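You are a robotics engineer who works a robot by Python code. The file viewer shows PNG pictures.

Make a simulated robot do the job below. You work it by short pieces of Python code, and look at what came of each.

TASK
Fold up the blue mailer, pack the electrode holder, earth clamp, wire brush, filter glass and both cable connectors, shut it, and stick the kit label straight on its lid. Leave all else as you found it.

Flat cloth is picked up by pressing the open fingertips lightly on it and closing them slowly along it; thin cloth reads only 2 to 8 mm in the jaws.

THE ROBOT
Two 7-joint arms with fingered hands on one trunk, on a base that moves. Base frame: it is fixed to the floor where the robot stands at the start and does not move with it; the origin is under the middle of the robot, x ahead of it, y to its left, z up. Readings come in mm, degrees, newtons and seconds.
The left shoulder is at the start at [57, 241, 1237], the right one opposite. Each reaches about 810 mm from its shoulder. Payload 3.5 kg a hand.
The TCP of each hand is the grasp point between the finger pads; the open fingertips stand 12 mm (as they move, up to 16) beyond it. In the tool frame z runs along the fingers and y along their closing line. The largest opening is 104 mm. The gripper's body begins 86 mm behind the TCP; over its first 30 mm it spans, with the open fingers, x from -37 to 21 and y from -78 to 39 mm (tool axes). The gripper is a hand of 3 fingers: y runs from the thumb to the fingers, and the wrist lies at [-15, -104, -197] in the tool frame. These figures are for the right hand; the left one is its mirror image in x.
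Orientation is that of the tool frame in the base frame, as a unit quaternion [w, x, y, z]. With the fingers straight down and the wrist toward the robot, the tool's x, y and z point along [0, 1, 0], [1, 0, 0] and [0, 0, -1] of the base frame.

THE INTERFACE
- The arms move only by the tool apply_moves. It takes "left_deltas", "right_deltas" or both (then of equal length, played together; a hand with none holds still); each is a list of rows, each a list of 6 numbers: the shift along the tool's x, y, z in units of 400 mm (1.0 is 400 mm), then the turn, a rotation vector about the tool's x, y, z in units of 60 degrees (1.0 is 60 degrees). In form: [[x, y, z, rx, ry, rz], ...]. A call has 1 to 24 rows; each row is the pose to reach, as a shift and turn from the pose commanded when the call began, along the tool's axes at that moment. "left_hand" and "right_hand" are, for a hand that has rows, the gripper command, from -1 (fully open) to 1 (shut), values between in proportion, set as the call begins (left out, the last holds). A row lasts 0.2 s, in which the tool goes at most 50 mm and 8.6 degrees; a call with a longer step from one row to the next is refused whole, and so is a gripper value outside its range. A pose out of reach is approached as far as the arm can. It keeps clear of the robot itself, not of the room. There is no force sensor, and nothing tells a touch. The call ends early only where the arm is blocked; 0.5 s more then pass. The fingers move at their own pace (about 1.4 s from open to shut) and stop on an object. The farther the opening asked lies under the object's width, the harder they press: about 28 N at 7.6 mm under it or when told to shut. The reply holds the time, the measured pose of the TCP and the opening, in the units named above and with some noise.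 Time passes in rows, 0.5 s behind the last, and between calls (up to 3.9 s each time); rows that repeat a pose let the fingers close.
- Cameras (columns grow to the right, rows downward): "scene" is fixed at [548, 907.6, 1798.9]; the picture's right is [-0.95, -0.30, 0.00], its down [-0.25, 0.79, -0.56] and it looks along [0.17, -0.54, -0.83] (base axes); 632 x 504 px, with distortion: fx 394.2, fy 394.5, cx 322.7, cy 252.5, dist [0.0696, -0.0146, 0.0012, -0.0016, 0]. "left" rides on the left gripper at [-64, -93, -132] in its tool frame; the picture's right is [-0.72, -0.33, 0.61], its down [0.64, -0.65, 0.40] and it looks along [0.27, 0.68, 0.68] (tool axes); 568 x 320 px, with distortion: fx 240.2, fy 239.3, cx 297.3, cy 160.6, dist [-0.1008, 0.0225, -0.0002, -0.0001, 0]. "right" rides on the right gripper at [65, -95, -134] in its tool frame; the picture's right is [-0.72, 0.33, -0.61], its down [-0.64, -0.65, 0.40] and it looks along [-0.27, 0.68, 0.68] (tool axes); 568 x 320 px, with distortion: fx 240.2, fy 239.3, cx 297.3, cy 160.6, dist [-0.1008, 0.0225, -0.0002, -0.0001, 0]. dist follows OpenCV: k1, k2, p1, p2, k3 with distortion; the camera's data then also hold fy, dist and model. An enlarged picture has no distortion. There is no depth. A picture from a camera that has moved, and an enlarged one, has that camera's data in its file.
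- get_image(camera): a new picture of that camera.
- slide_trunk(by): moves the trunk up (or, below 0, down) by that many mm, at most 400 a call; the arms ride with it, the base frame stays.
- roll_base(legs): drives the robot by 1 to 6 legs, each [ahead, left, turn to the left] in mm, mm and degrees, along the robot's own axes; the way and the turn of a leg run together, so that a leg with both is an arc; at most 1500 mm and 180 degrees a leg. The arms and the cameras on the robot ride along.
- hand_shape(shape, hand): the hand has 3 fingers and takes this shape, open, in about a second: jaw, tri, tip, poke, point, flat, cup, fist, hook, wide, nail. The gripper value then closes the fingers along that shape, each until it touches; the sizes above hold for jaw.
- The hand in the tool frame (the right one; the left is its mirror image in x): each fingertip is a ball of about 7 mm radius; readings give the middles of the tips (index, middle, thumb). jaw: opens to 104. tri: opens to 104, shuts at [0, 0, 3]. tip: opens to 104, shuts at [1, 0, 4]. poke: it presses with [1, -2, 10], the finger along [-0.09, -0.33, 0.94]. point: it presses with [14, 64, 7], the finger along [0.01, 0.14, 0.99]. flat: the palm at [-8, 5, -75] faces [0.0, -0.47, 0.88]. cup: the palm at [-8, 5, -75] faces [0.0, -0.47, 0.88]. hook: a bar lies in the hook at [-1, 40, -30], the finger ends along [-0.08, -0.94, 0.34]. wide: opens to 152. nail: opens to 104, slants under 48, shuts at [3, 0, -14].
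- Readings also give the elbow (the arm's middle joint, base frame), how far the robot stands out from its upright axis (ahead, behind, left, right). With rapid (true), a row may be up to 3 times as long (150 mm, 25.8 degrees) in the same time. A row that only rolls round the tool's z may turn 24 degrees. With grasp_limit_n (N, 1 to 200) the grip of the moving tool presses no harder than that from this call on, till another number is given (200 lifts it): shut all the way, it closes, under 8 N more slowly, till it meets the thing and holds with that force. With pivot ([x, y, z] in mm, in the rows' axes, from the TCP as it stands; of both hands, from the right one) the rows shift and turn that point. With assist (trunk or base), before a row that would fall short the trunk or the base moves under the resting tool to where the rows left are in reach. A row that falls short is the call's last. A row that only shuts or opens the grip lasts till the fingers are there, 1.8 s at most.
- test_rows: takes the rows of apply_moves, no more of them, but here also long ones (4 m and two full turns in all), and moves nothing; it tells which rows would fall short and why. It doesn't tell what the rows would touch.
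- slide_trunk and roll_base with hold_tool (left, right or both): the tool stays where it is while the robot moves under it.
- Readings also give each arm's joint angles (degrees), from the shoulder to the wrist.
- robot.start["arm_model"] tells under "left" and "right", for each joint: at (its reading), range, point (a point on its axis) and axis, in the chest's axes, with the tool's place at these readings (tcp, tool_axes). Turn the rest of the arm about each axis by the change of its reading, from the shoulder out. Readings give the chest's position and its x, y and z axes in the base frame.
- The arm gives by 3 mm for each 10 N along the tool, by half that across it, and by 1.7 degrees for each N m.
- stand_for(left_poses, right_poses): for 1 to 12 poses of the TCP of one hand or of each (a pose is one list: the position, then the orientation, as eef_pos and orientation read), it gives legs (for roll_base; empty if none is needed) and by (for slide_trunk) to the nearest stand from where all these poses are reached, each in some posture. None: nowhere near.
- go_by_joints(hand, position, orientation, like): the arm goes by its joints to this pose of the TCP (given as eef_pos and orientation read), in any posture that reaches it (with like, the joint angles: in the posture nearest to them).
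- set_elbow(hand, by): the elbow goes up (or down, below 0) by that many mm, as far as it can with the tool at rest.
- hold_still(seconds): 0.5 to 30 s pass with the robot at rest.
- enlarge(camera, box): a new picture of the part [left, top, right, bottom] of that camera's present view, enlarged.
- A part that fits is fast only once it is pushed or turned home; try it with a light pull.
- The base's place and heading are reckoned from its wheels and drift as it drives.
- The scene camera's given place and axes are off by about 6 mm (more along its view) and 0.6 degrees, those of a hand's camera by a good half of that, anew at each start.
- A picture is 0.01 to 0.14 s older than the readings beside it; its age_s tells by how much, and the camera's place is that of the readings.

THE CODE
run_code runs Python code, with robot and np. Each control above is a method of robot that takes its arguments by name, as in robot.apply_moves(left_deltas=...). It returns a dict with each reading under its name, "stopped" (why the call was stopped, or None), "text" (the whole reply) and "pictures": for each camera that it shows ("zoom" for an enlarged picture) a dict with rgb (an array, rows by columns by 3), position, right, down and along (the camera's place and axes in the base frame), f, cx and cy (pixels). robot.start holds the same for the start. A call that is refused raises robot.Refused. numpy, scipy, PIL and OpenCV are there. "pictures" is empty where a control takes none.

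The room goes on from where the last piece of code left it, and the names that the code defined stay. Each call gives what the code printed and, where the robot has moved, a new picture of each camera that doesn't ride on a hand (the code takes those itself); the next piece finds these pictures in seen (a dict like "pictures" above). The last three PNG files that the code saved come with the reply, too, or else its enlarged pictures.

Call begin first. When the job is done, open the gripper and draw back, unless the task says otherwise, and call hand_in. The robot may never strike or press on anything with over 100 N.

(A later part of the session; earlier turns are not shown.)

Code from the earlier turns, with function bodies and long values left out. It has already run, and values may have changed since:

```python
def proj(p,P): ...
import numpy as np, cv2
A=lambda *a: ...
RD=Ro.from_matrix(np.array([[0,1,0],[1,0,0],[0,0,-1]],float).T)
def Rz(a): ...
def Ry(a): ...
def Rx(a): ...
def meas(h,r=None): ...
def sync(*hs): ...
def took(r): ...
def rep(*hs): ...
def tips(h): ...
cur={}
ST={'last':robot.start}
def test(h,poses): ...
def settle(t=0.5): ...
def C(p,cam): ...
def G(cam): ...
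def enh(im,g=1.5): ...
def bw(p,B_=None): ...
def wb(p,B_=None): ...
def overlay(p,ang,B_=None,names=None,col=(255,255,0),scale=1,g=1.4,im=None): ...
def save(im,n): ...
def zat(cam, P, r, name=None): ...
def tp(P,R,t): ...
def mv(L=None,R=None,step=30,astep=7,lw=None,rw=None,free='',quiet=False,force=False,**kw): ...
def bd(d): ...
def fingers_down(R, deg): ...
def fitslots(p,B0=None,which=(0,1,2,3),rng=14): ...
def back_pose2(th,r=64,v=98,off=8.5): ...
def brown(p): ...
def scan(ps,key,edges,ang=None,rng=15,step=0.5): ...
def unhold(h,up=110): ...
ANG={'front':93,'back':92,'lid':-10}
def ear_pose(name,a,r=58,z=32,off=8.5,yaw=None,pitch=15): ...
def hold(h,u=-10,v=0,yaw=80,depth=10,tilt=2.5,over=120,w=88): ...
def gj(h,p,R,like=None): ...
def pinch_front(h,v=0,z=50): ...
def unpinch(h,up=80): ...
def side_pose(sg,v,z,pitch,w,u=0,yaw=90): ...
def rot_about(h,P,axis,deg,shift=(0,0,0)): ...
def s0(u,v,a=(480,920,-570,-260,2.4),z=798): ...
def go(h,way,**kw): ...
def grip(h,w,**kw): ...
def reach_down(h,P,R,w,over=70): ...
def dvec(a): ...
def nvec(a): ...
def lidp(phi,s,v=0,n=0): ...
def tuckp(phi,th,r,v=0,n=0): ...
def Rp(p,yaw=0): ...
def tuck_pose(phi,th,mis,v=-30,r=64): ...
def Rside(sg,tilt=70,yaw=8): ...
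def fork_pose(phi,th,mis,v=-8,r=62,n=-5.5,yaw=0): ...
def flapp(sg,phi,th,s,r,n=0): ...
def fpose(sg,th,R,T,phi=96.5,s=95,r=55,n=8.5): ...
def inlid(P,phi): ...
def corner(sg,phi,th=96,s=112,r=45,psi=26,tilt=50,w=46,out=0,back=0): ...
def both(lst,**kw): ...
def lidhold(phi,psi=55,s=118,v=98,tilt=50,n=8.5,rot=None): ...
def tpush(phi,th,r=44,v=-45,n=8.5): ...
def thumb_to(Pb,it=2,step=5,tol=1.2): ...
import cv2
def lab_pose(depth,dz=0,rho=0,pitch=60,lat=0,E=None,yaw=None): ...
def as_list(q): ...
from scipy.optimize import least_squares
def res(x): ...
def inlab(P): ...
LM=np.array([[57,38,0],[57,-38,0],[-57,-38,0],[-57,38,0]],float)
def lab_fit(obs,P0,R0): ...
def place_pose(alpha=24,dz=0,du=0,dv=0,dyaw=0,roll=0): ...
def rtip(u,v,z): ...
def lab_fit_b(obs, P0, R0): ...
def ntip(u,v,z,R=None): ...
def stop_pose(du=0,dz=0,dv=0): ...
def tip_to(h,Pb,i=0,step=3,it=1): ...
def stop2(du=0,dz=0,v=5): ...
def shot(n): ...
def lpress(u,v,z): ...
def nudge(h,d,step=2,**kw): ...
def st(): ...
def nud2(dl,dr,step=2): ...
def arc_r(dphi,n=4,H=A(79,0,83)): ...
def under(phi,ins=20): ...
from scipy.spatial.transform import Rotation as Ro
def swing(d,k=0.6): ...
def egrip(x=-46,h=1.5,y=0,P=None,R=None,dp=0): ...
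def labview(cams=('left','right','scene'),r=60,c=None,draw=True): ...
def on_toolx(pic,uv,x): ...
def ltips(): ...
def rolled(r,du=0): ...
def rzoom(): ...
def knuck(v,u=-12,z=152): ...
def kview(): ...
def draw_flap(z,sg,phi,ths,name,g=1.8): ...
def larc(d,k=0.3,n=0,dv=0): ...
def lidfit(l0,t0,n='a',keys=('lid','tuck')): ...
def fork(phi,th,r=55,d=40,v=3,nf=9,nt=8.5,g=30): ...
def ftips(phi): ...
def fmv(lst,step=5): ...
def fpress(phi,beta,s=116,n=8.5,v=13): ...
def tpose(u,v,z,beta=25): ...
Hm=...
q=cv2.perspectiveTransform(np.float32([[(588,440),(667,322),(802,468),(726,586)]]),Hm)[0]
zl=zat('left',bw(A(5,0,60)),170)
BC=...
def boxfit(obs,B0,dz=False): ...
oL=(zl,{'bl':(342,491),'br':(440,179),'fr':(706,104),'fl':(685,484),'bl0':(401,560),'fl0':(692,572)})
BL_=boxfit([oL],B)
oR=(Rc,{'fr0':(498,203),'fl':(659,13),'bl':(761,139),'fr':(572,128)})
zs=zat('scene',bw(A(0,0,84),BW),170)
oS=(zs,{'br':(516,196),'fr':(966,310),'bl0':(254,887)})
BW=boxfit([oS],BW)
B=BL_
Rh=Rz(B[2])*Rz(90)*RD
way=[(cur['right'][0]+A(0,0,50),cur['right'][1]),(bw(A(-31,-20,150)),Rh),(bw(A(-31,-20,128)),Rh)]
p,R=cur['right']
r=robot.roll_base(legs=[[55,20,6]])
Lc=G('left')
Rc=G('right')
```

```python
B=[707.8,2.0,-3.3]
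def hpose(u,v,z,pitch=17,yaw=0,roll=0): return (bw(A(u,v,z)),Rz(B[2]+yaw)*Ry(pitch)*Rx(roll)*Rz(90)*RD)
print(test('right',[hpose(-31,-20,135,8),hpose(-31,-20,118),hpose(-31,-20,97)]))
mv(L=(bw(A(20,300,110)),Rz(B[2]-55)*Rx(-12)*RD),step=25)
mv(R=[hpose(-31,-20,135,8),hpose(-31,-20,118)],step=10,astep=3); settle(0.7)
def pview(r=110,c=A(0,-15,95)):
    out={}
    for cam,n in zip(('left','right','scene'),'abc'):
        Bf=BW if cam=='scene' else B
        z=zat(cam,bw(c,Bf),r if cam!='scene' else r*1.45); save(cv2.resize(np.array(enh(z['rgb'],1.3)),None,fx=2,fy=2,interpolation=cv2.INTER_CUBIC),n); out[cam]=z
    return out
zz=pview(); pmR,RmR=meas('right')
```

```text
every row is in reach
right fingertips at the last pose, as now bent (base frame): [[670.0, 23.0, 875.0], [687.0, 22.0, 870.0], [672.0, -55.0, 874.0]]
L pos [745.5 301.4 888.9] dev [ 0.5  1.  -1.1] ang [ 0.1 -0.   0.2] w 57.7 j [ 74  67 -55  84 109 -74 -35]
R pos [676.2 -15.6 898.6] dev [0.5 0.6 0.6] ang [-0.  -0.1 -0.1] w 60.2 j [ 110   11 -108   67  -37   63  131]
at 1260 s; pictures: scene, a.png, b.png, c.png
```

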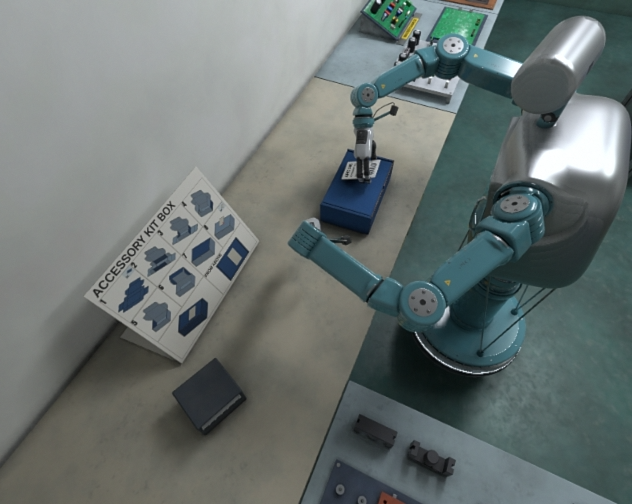

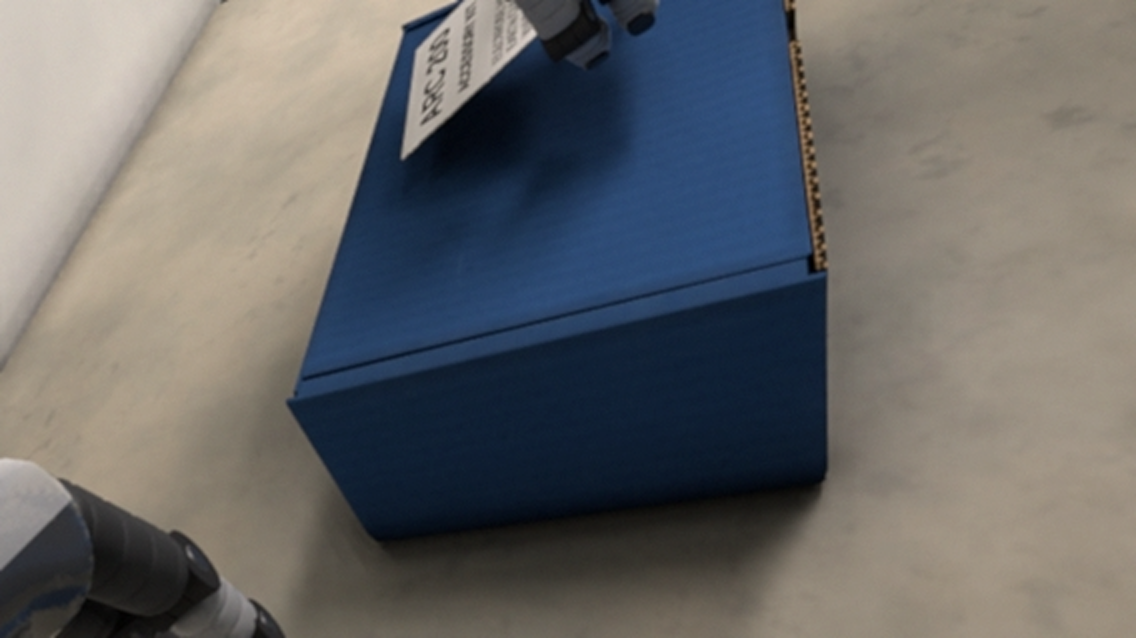

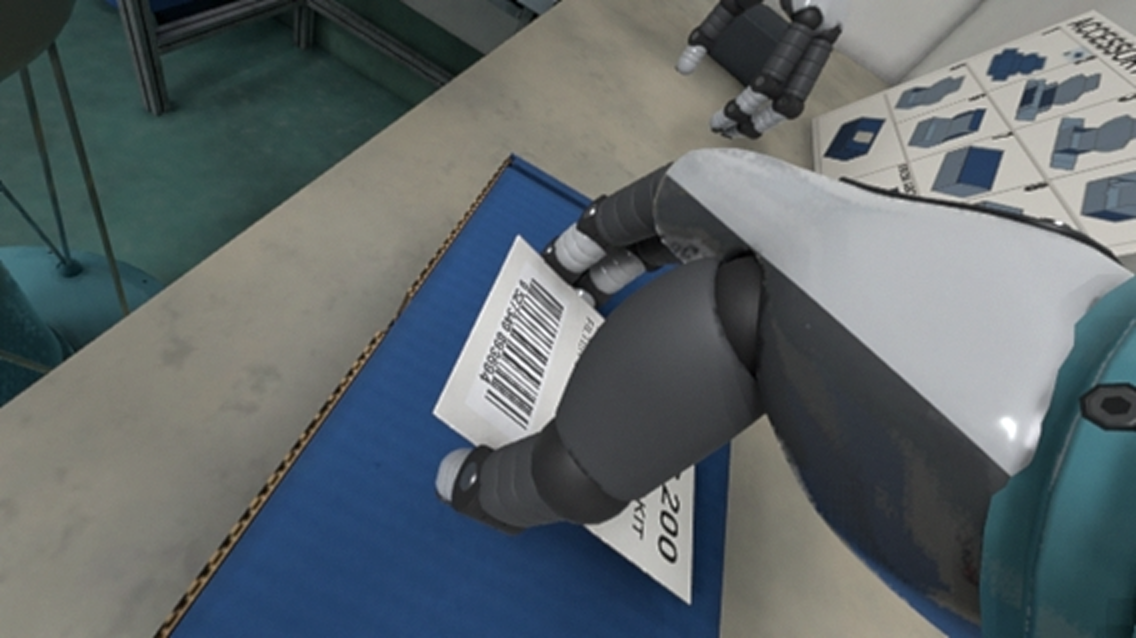

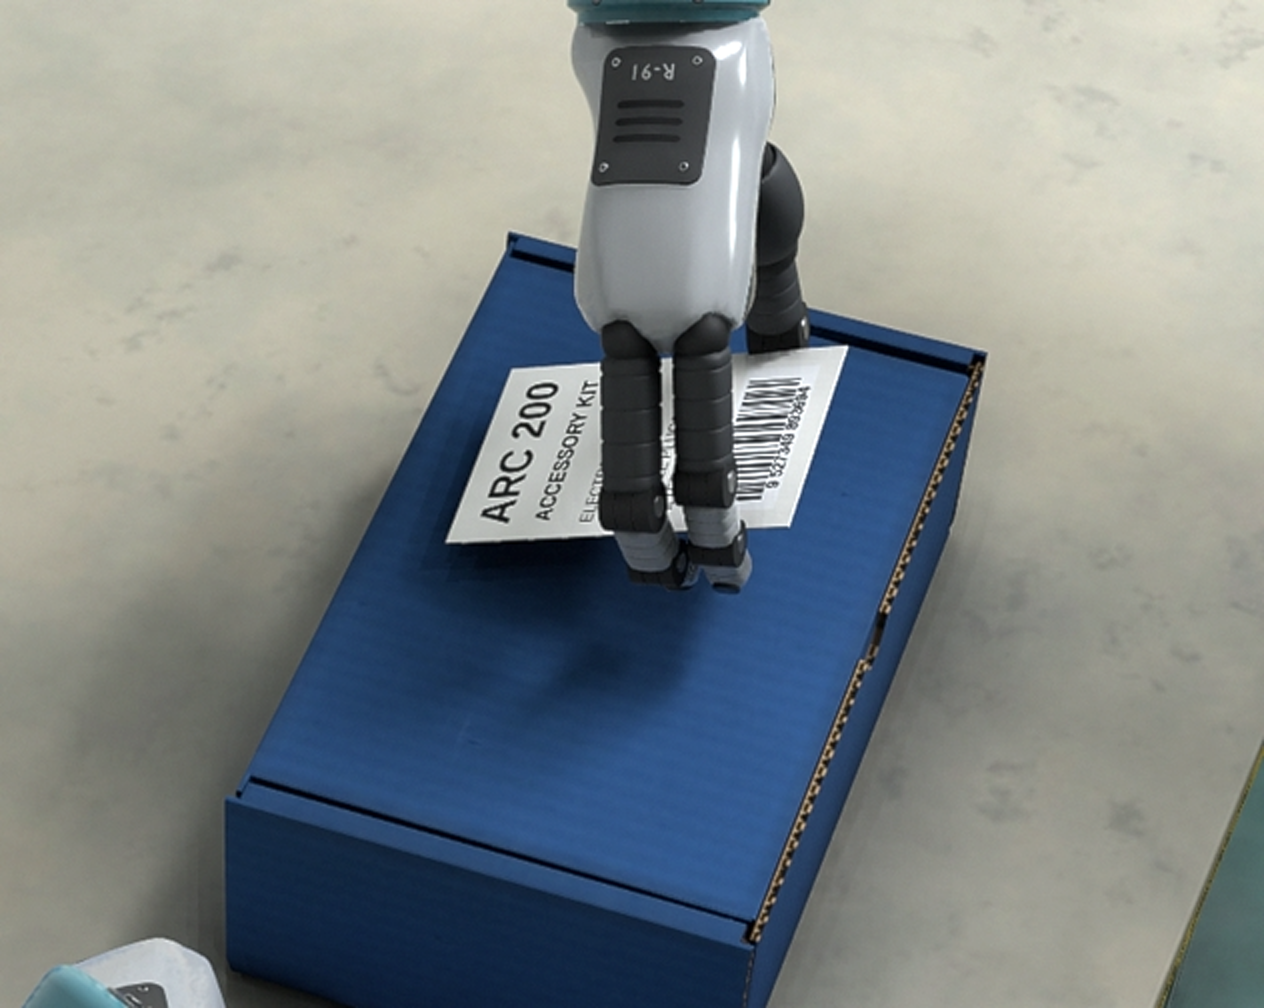

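```python
BW=boxfit([(zz['scene'],{'br':(508,232),'fr':(987,354),'fl':(754,945),'bl':(225,798),'bl0':(229,966)})],BW)
BLf=boxfit([(zz['left'],{'bl':(286,401),'fl':(828,272),'br':(401,25),'bl0':(376,540),'fl0':(826,478)})],B)
print(proj(zz['right'],bw(BC['fl']))*2+.5)
oS=(zz['scene'],BW,{0:(446,543),1:(511,368),2:(848,345),3:(790,526)})
oL=(zz['left'],BLf,{0:(402,161),1:(417,48)})
oR=(zz['right'],B,{3:(519,235),2:(433,413),1:(691,605)})
for o in ([oS,oL],[oR],[oS,oL,oR]):
    P,Rl,f=lab_fit_b(o,A(0,-20,122),Ry(17)); print(np.round(P,1),np.round(Rl.as_euler('ZYX',degrees=True),1),np.round(f,1)); print('   ',np.round(P+Rl.apply(LM),1).tolist())
print([np.round(wb(t),1) for t in tips('right')], wb(pmR))
```

```text
[712.5   6.7  -2.9   0. ] [ 1.5 -2.8  0.2 -4.  -1.1  2.8  1.2 -0.7 -1.8  3.4]
[710.1   0.4  -3.3   0. ] [ 1.1 -2.  -1.4 -1.1 -0.1  0.2 -1.5  1.8  1.8  1.5]
[[508.5 152.4]]
[  0.8 -16.5 119.2] [ 1.3 21.7 -4.7] [ 0.6  0.1  0.9 -0.1 -0.7 -0.4 -1.   1.   1.1 -2.4 -1.2  1.6]
    [[51.7, 22.6, 95.3], [55.8, -53.1, 101.0], [-50.1, -55.6, 143.2], [-54.2, 20.1, 137.4]]
[  2.6 -18.  121.7] [ 1.4 21.3 -3.6] [ 0. -0. -0. -0.  0.  0.]
    [[53.9, 21.2, 98.7], [57.5, -54.6, 103.2], [-48.7, -57.2, 144.6], [-52.3, 18.6, 140.1]]
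[  1.6 -17.2 119.1] [ 1.3 21.7 -5. ] [-1.  -1.3 -0.9 -2.2 -2.8 -2.4 -3.  -0.3 -0.2 -2.  -2.8  1.6 -4.6  2.3 -1.2 -2.4 -5.9 -3.2]
    [[52.5, 21.8, 94.9], [56.7, -53.8, 101.0], [-49.2, -56.2, 143.2], [-53.4, 19.4, 137.1]]
[array([-37.6,  19. , 116.9]), array([-21.2,  18. , 112. ]), array([-32. , -58.7, 116.2])] [-30.5 -19.5 119. ]
at 1260 s; pictures: none, as the robot has not moved
```

```python
Pb=A(1.5,-17.2,120.2); Rb=Ro.from_euler('ZYX',[1.35,21.5,-4.3],degrees=True)
LTR=(RmR.inv().apply(bw(Pb)-pmR), RmR.inv()*Rz(B[2])*Rb)
def lplace(dz,alpha=18,yaw=1.0,du=0,dv=-1.0,roll=0):
    Rl=Rz(B[2]+yaw)*Ry(alpha)*Rx(roll); far=bw(A(57.2+du,-20.2+dv+57*np.radians(yaw),84.3+dz))
    Pl=far-Rl.apply([57,0,0]); R=Rl*LTR[1].inv(); return (Pl-R.apply(LTR[0]),R)
for al in (17,18,19):
    p,R=lplace(0,al); print(al,[np.round(wb(p+R.apply(t)),1) for t in ([6.2,38.5,4],[-10.9,37.5,4],[0.5,-39.2,3.2])])
mv(R=[lplace(12,18),lplace(5,18)],step=3,astep=2); settle(0.7)
print([np.round(wb(t),1) for t in tips('right')])
mv(L=(bw(A(20,300,135)),Rz(B[2]-55)*Rx(-20)*RD),step=25); settle(0.5)
zz=pview(); pmR,RmR=meas('right')
```

```text
17 [array([-35. ,  16.5,  97.4]), array([-18.3,  15.3,  93.6]), array([-31.5, -61.1,  91.4])]
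18 [array([-34.8,  16.5,  99. ]), array([-18.2,  15.3,  94.9]), array([-31.4, -61.1,  93. ])]
19 [array([-34.5,  16.5, 100.6]), array([-18. ,  15.3,  96.2]), array([-31.2, -61.1,  94.5])]
R pos [677.2 -17.7 884.3] dev [-0.4  0.9  0.6] ang [-0.  -0.  -0.1] w 60.2 j [ 108   15 -108   73  -38   55  129]
[array([-35.2,  17.4, 104.6]), array([-18.6,  16.2, 100.6]), array([-31.9, -60.2,  98.6])]
L pos [745.  301.3 914.4] dev [-0.   0.9 -0.6] ang [-0.4 -0.  -0.3] w 57.7 j [ 78  62 -54  75 114 -83 -35]
at 1264 s; pictures: scene, a.png, b.png, c.png
```

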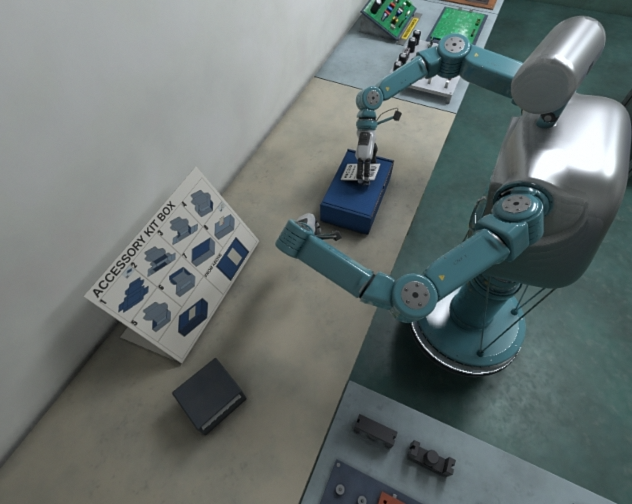

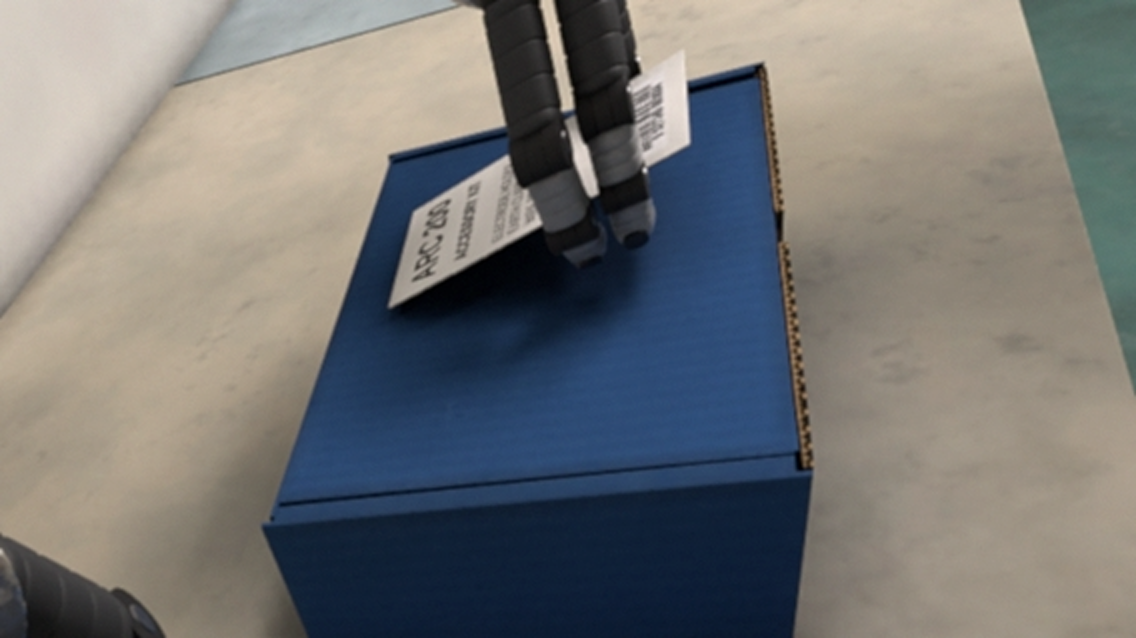

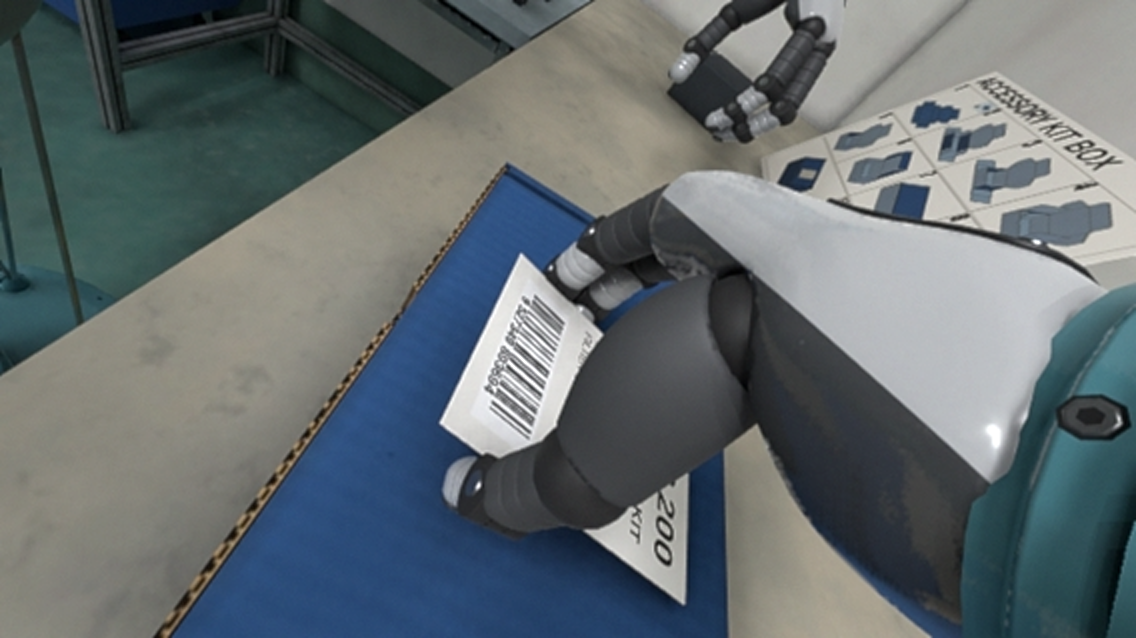

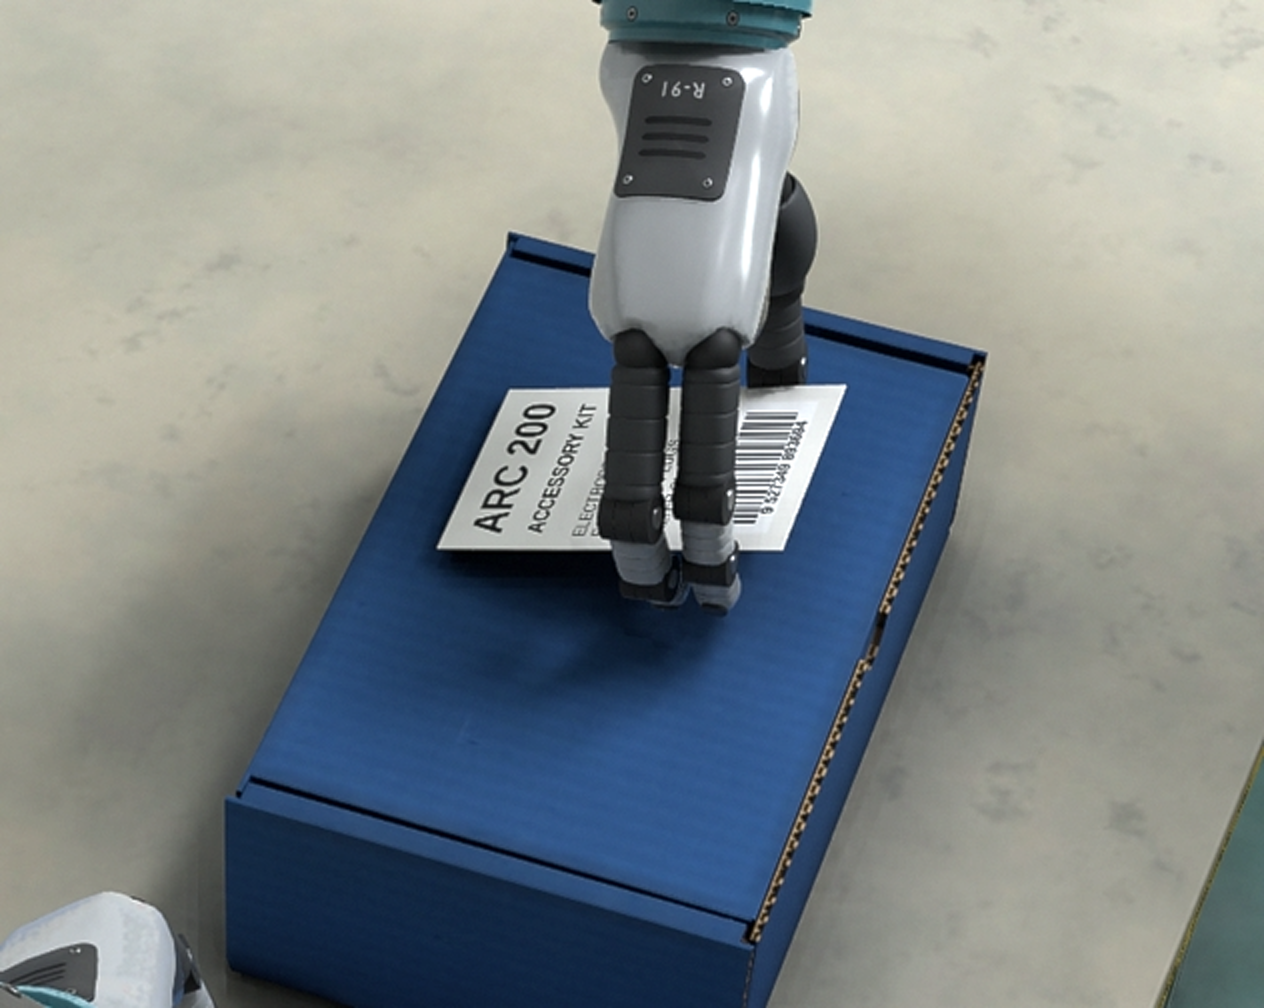

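```python
BLf=boxfit([(zz['left'],{'bl':(262,525),'fl':(813,472),'br':(388,156),'fr':(764,62)})],B)
oS=(zz['scene'],BW,{0:(437,548),1:(509,389),2:(847,384),3:(783,550)})
oL=(zz['left'],BLf,{0:(388,308),1:(413,212),2:(684,50),3:(690,145)})
oR=(zz['right'],B,{3:(522,253),2:(440,423),1:(685,605)})
for o in ([oS,oL],[oL],[oS],[oR],[oS,oL,oR]):
    P,Rl,f=lab_fit_b(o,A(0,-20,107),Ry(17)); print(np.round(P,1),np.round(Rl.as_euler('ZYX',degrees=True),1),np.round(np.abs(f).max(),1)); print('   ',np.round(P+Rl.apply(LM),1).tolist())
```

```text
[709.6   0.5  -3.4   0. ] [-0.8 -0.4  0.9  0.8 -0.2 -1.8 -0.7 -0.2]
[  2.2 -19.7 106.5] [ 1.3 18.2  0.2] 1.0
    [[55.5, 19.5, 88.8], [57.2, -56.5, 88.6], [-51.1, -58.9, 124.1], [-52.8, 17.1, 124.4]]
[  2.1 -18.2 107.1] [ 1.1 18.2  0.3] 0.1
    [[55.6, 20.8, 89.4], [57.0, -55.2, 89.1], [-51.3, -57.3, 124.7], [-52.7, 18.7, 125.0]]
[  1.4 -16.4 109.8] [ 1.3 18.3  0.3] 0.2
    [[54.7, 22.8, 92.1], [56.3, -53.2, 91.7], [-52.0, -55.6, 127.5], [-53.5, 20.4, 127.9]]
[  3.8 -20.4 108.2] [ 1.2 18.   0.9] 0.0
    [[57.4, 18.7, 91.1], [58.7, -57.2, 90.0], [-49.7, -59.5, 125.3], [-51.0, 16.4, 126.4]]
[  2.7 -19.8 106.6] [ 1.2 18.2 -0.1] 4.5
    [[56.0, 19.3, 88.8], [57.7, -56.7, 88.8], [-50.6, -59.0, 124.5], [-52.2, 17.0, 124.4]]
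at 1264 s; pictures: none, as the robot has not moved
```

```python
mv(R=lplace(0.2,18,du=0.7,dv=-2.0),step=1.5); settle(0.6)
print([np.round(wb(t),1) for t in tips('right')])
def sview(n,r=100):
    z=zat('scene',bw(A(0,-15,90),BW),r); save(enh(z['rgb'],1.3),n); return z
def lview(n,r=85):
    z=zat('left',bw(A(0,-15,92)),r); save(cv2.resize(np.array(enh(z['rgb'],1.4)),None,fx=2,fy=2,interpolation=cv2.INTER_CUBIC),n); return z
lview('a')
grip('right',65,grasp_limit_n=3); settle(0.5)
print([np.round(wb(t),1) for t in tips('right')])
lview('b'); sview('c')
```

```text
R pos [677.9 -18.3 879.3] dev [-0.4  1.3  0.4] ang [-0.  -0.  -0.1] w 60.2 j [ 108   15 -108   73  -38   55  129]
[array([-34.5,  16.6,  99.4]), array([-17.9,  15.3,  95.4]), array([-31.2, -61. ,  93.4])]
R pos [677.8 -18.6 879.2] dev [-0.5  1.   0.3] ang [-0.  -0.  -0.1] w 63.6 j [ 108   15 -108   73  -38   55  129]
[array([-34.2,  18.5, 100.4]), array([-17.7,  18.2,  95.6]), array([-30.2, -62.8,  93.5])]
at 1267 s; pictures: scene, a.png, b.png, c.png
```

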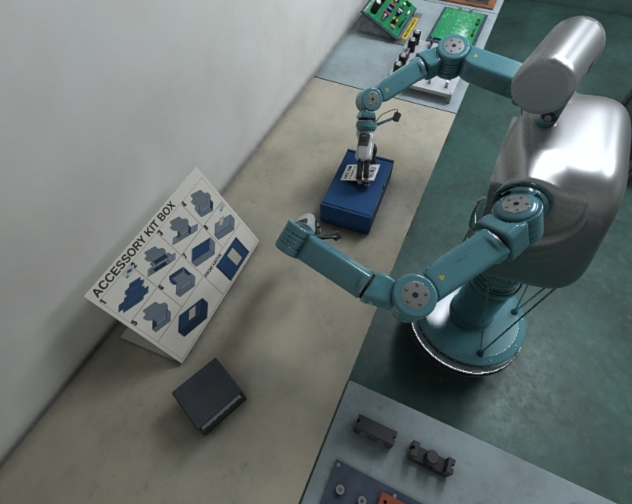

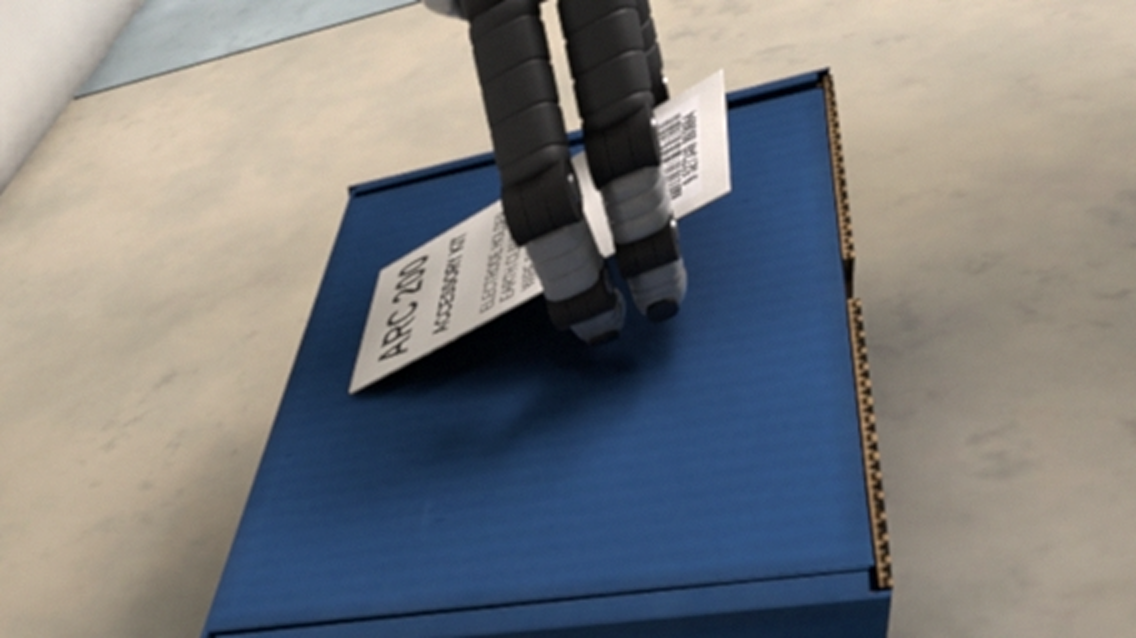

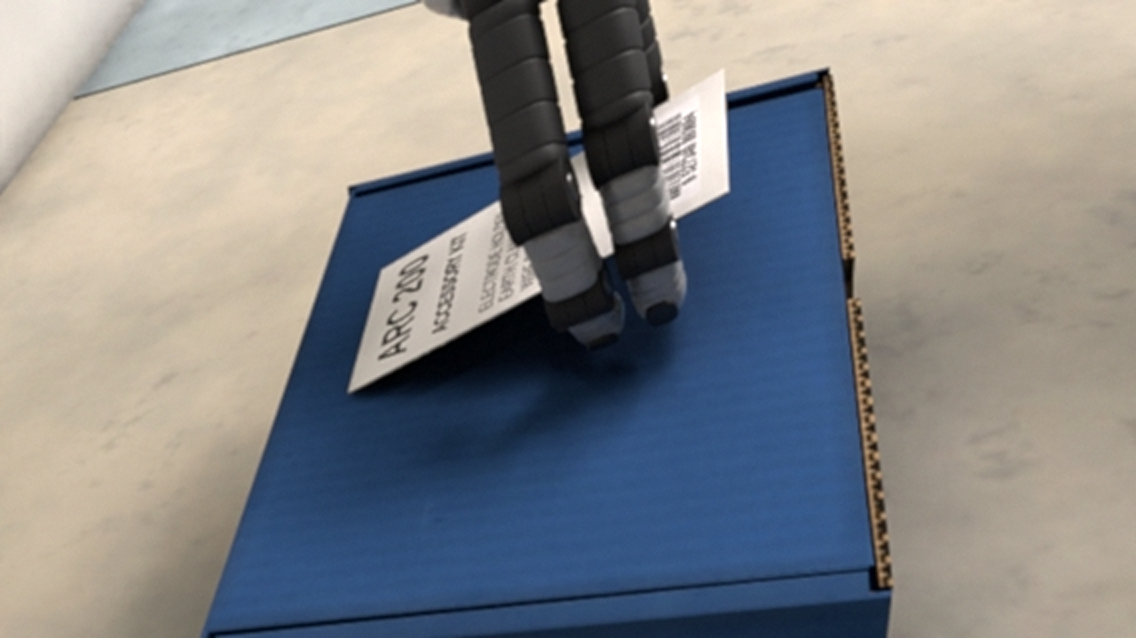

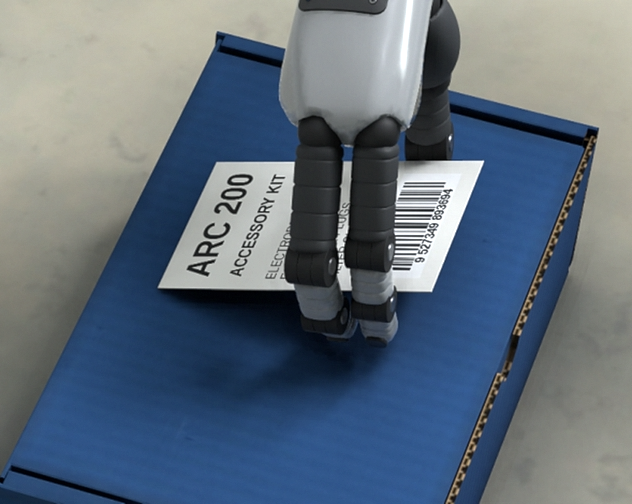

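```python
grip('right',68.6,grasp_limit_n=3); settle(1.0); rep('right')
print([np.round(wb(t),1) for t in tips('right')])
lview('b'); sview('c')
```

```text
R pos [677.8 -18.5 879.2] dev [-0.5  1.1  0.3] ang [-0.  -0.  -0.1] w 66.8 j [ 108   15 -108   73  -38   55  129]
R pos [677.8 -18.5 879.2] dev [-0.5  1.1  0.3] ang [-0.  -0.  -0.1] w 66.6 j [ 108   15 -108   73  -38   55  129]
[array([-33.6,  19.8,  99.9]), array([-17.7,  19. ,  95.9]), array([-31.4, -63.7,  94. ])]
at 1268 s; pictures: scene, b.png, c.png
```

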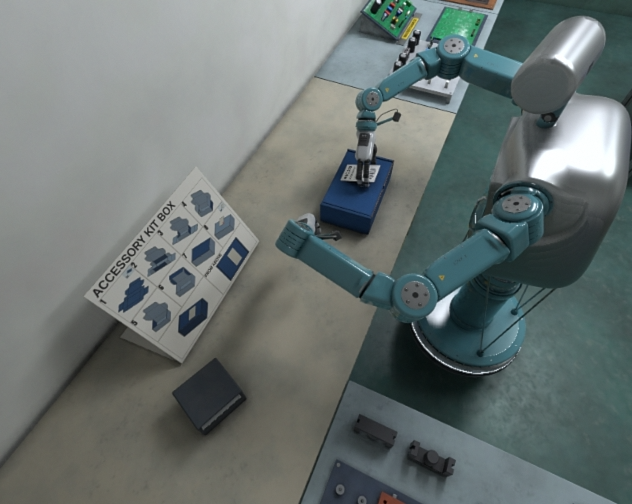

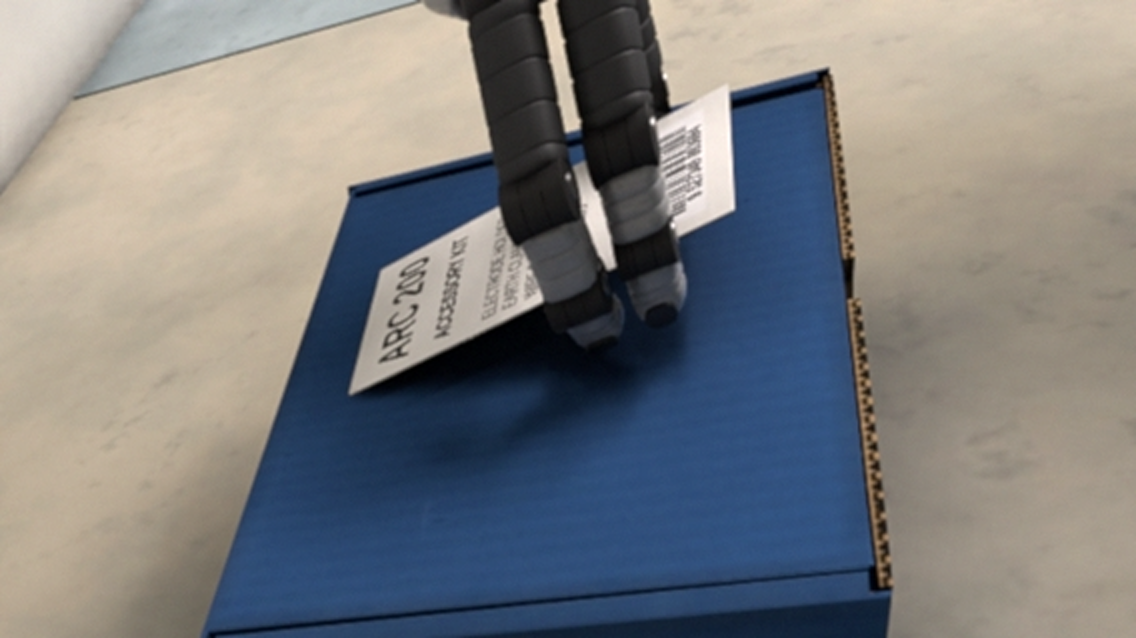

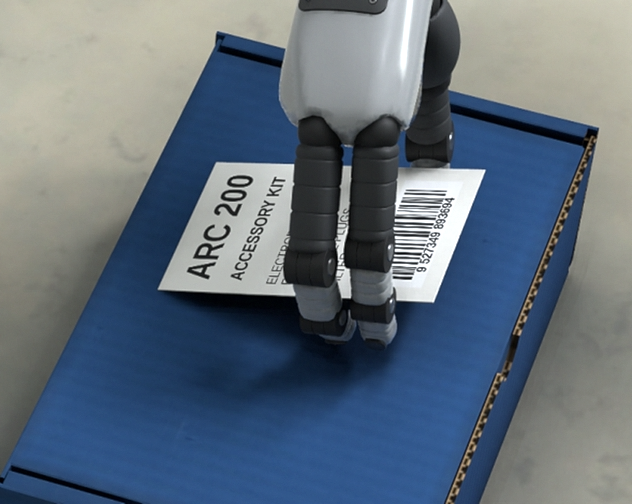

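```python
nudge('right',(0,0,-1.5),step=1)
grip('right',72,grasp_limit_n=3); settle(1.0); rep('right')
print([np.round(wb(t),1) for t in tips('right')])
lview('b'); sview('c')
```

```text
right tips [array([-34.2,  19.7,  99.4])] dev [-1.1  1.   1.4]
R pos [677.  -18.2 877.2] dev [-1.3  1.4 -0.2] ang [-0.1 -0.  -0.1] w 70.8 j [ 108   15 -108   73  -38   55  129]
R pos [677.  -18.2 877.2] dev [-1.3  1.4 -0.2] ang [-0.1 -0.  -0.1] w 67.9 j [ 108   15 -108   73  -38   55  129]
[array([-34.2,  21.8,  97.7]), array([-18.2,  18.3,  93.2]), array([-31.4, -63.4,  90.8])]
at 1271 s; pictures: scene, b.png, c.png
```

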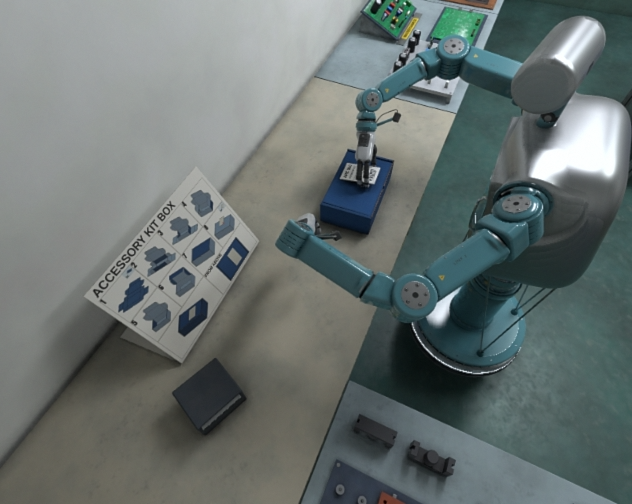

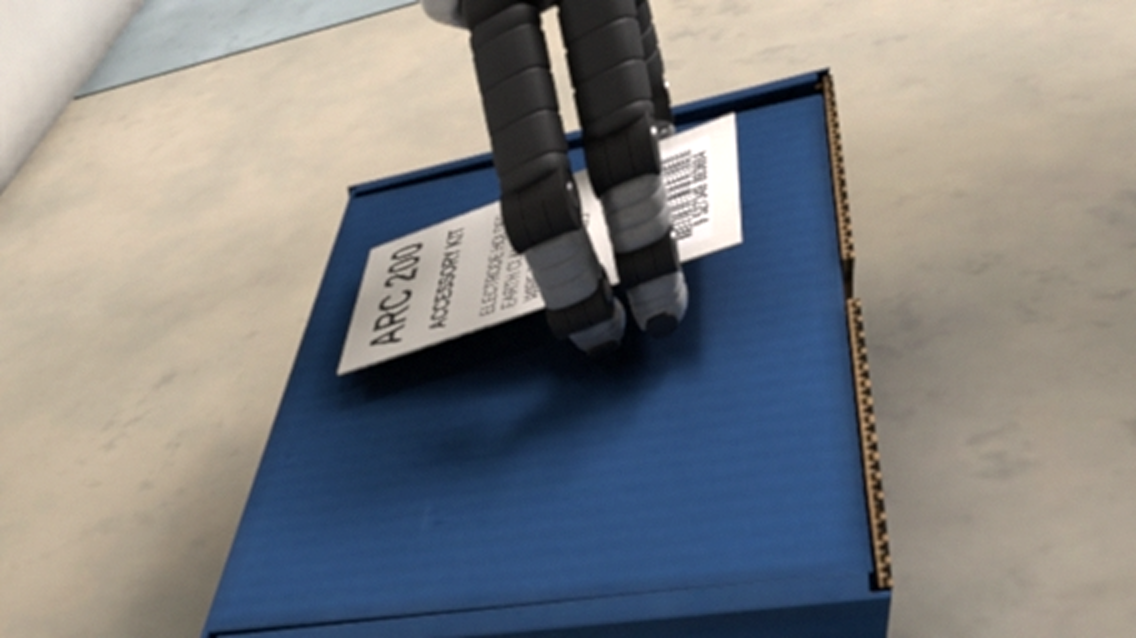

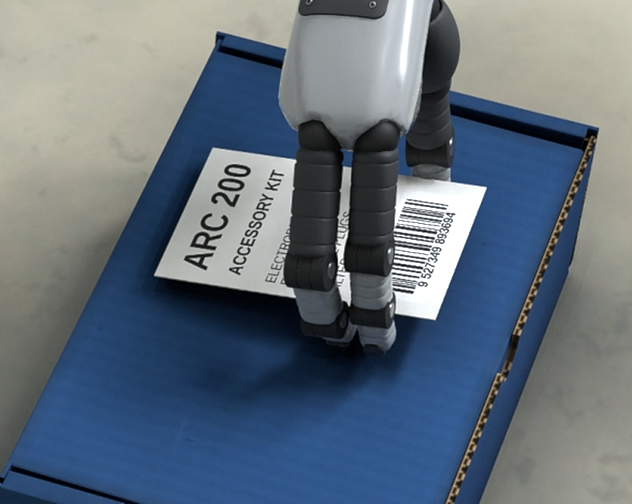

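```python
zl=lview('b'); zs=sview('c')
oS=(zs,BW,{0:(154*2+.5,276*2+.5),1:(212*2+.5,148*2+.5),2:(487*2+.5,186*2+.5),3:(435*2+.5,319*2+.5)})
oL=(zl,BLf,{0:(337,375),1:(371,249),2:(735,112),3:(743,241)})
for o in ([oS,oL],[oL]):
    P,Rl,f=lab_fit_b(o,A(0,-20,100),Ry(8)); print(np.round(P,1),np.round(Rl.as_euler('ZYX',degrees=True),1),np.round(np.abs(f).max(),1)); print('   ',np.round(P+Rl.apply(LM),1).tolist())
print(ST['last']['right_fingertips'],ST['last']['right_gripper_width'])
r=robot.enlarge(camera='right',box=[220,120,420,320]); save(cv2.resize(np.array(enh(r['pictures']['zoom']['rgb'],1.3)),None,fx=2,fy=2,interpolation=cv2.INTER_CUBIC),'a')
```

```text
[  2.4 -19.3  99.9] [ 0.9  7.8 -0.4] 1.2
    [[58.2, 19.5, 92.0], [59.5, -56.5, 92.5], [-53.5, -58.2, 107.9], [-54.7, 17.8, 107.3]]
[  2.2 -18.3 100.4] [ 0.8  7.7 -0.5] 0.3
    [[58.2, 20.5, 92.4], [59.3, -55.5, 93.1], [-53.7, -57.0, 108.3], [-54.8, 19.0, 107.7]]
[[5.2, 43.5, 3.8], [-11.4, 40.2, 4.2], [-0.3, -41.8, 3.6]] 67.9
at 1271 s; pictures: b.png, c.png, a.png
```

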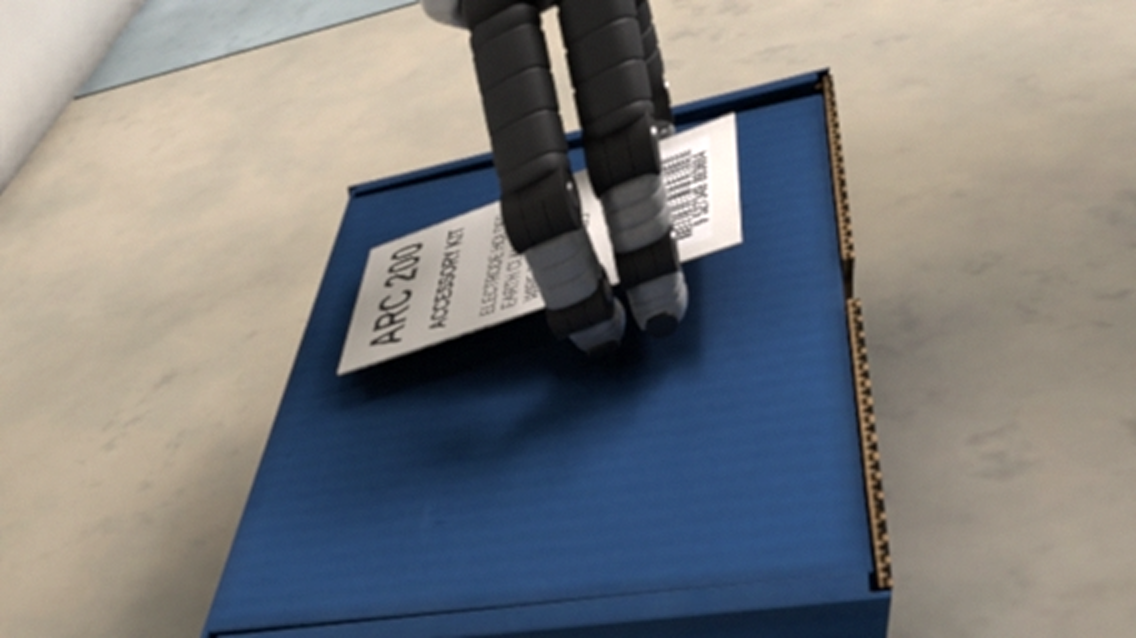

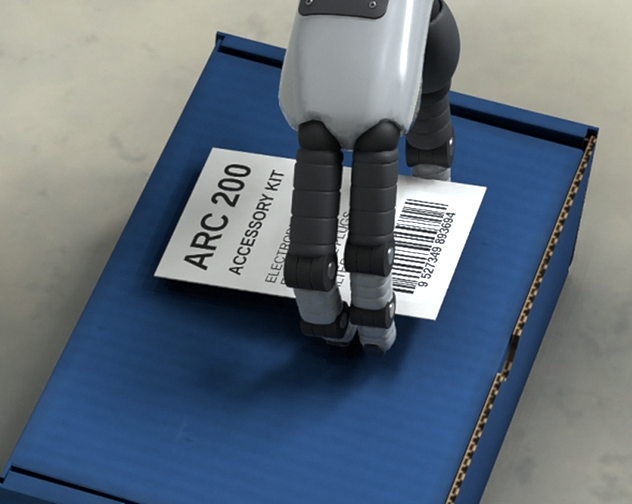

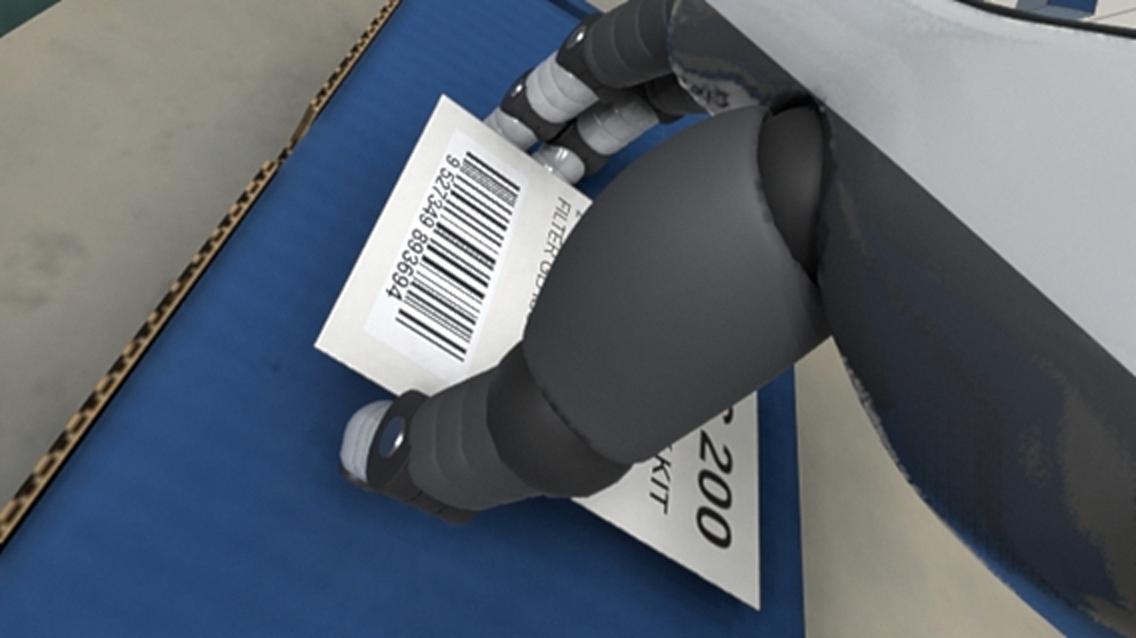

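```python
nudge('right',(0,0,1.6),step=0.5); settle(1.0); rep('right')
print(ST['last']['right_fingertips'],[np.round(wb(t),1) for t in tips('right')])
zl=lview('b'); zs=sview('c')
```

```text
right tips [array([-32.7,  21.1,  99.3])] dev [ 0.1  0.6 -0.3]
R pos [678.4 -19.1 878.7] dev [ 0.1  0.5 -0.3] ang [-0.  -0.  -0.1] w 68.2 j [ 108   15 -108   73  -38   55  129]
[[5.2, 43.5, 3.8], [-11.4, 40.2, 4.2], [-0.3, -41.8, 3.6]] [array([-32.7,  21. ,  99.3]), array([-16.8,  17.5,  94.8]), array([-30. , -64.2,  92.2])]
at 1273 s; pictures: scene, b.png, c.png
```

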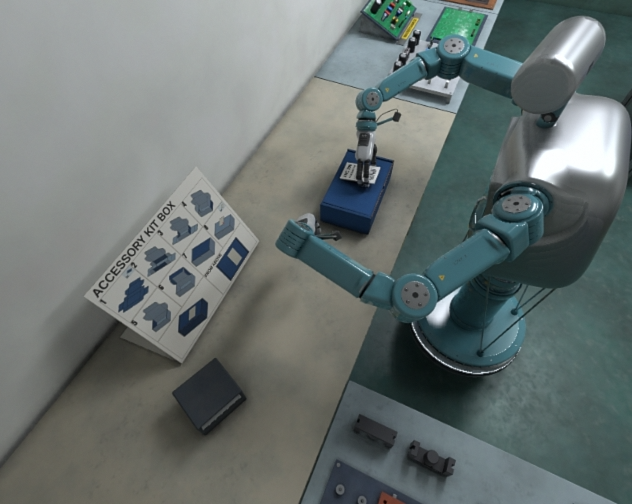

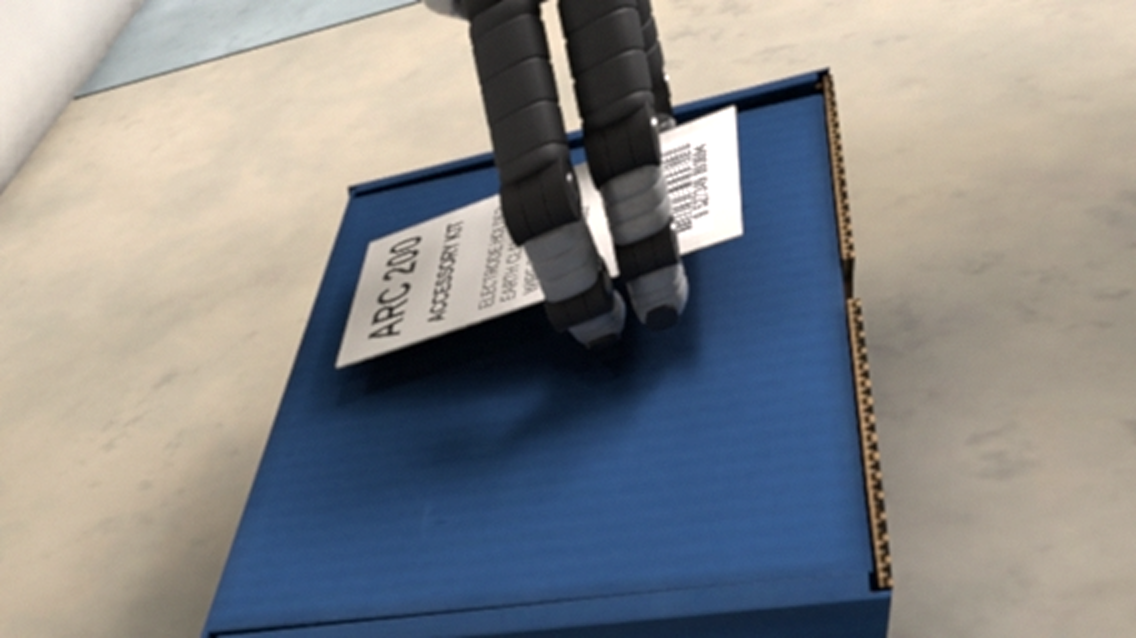

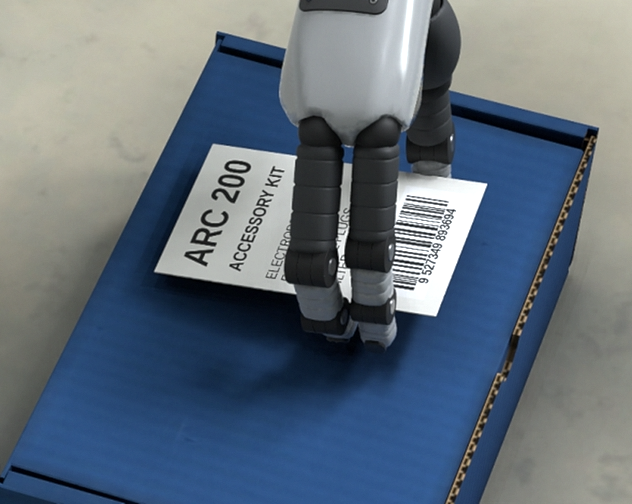

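```python
p,R=cur['right']; piv=A(-5,0,4); Pv=p+R.apply(piv)
R2=Rz(B[2])*Ry(5.5)*Rz(-B[2])*R
mv(R=tp(Pv+bd(A(-1.5,-0.5,-0.6)),R2,piv),step=1,astep=1.5); settle(0.5)
print([np.round(wb(t),1) for t in tips('right')])
zl=lview('a')
grip('right',75.3,grasp_limit_n=1)
zl=lview('b')
grip('right',79.5,grasp_limit_n=1); settle(0.7)
zl=lview('c')
```

```text
R pos [678.4 -19.5 878.5] dev [ 1.2  0.6 -0.2] ang [-0.1  0.  -0.1] w 68.2 j [ 106   13 -107   66  -35   61  128]
[array([-32.6,  20.8,  99.6]), array([-17.2,  17.3,  93.6]), array([-30.6, -64.4,  92.5])]
R pos [678.5 -19.4 878.7] dev [ 1.3  0.7 -0. ] ang [-0.1 -0.1 -0.1] w 74.6 j [ 106   13 -107   66  -35   61  128]
R pos [678.5 -19.4 878.7] dev [ 1.3  0.7 -0. ] ang [-0.1 -0.1 -0.1] w 78.6 j [ 106   13 -107   66  -35   61  128]
at 1277 s; pictures: scene, a.png, b.png, c.png
```

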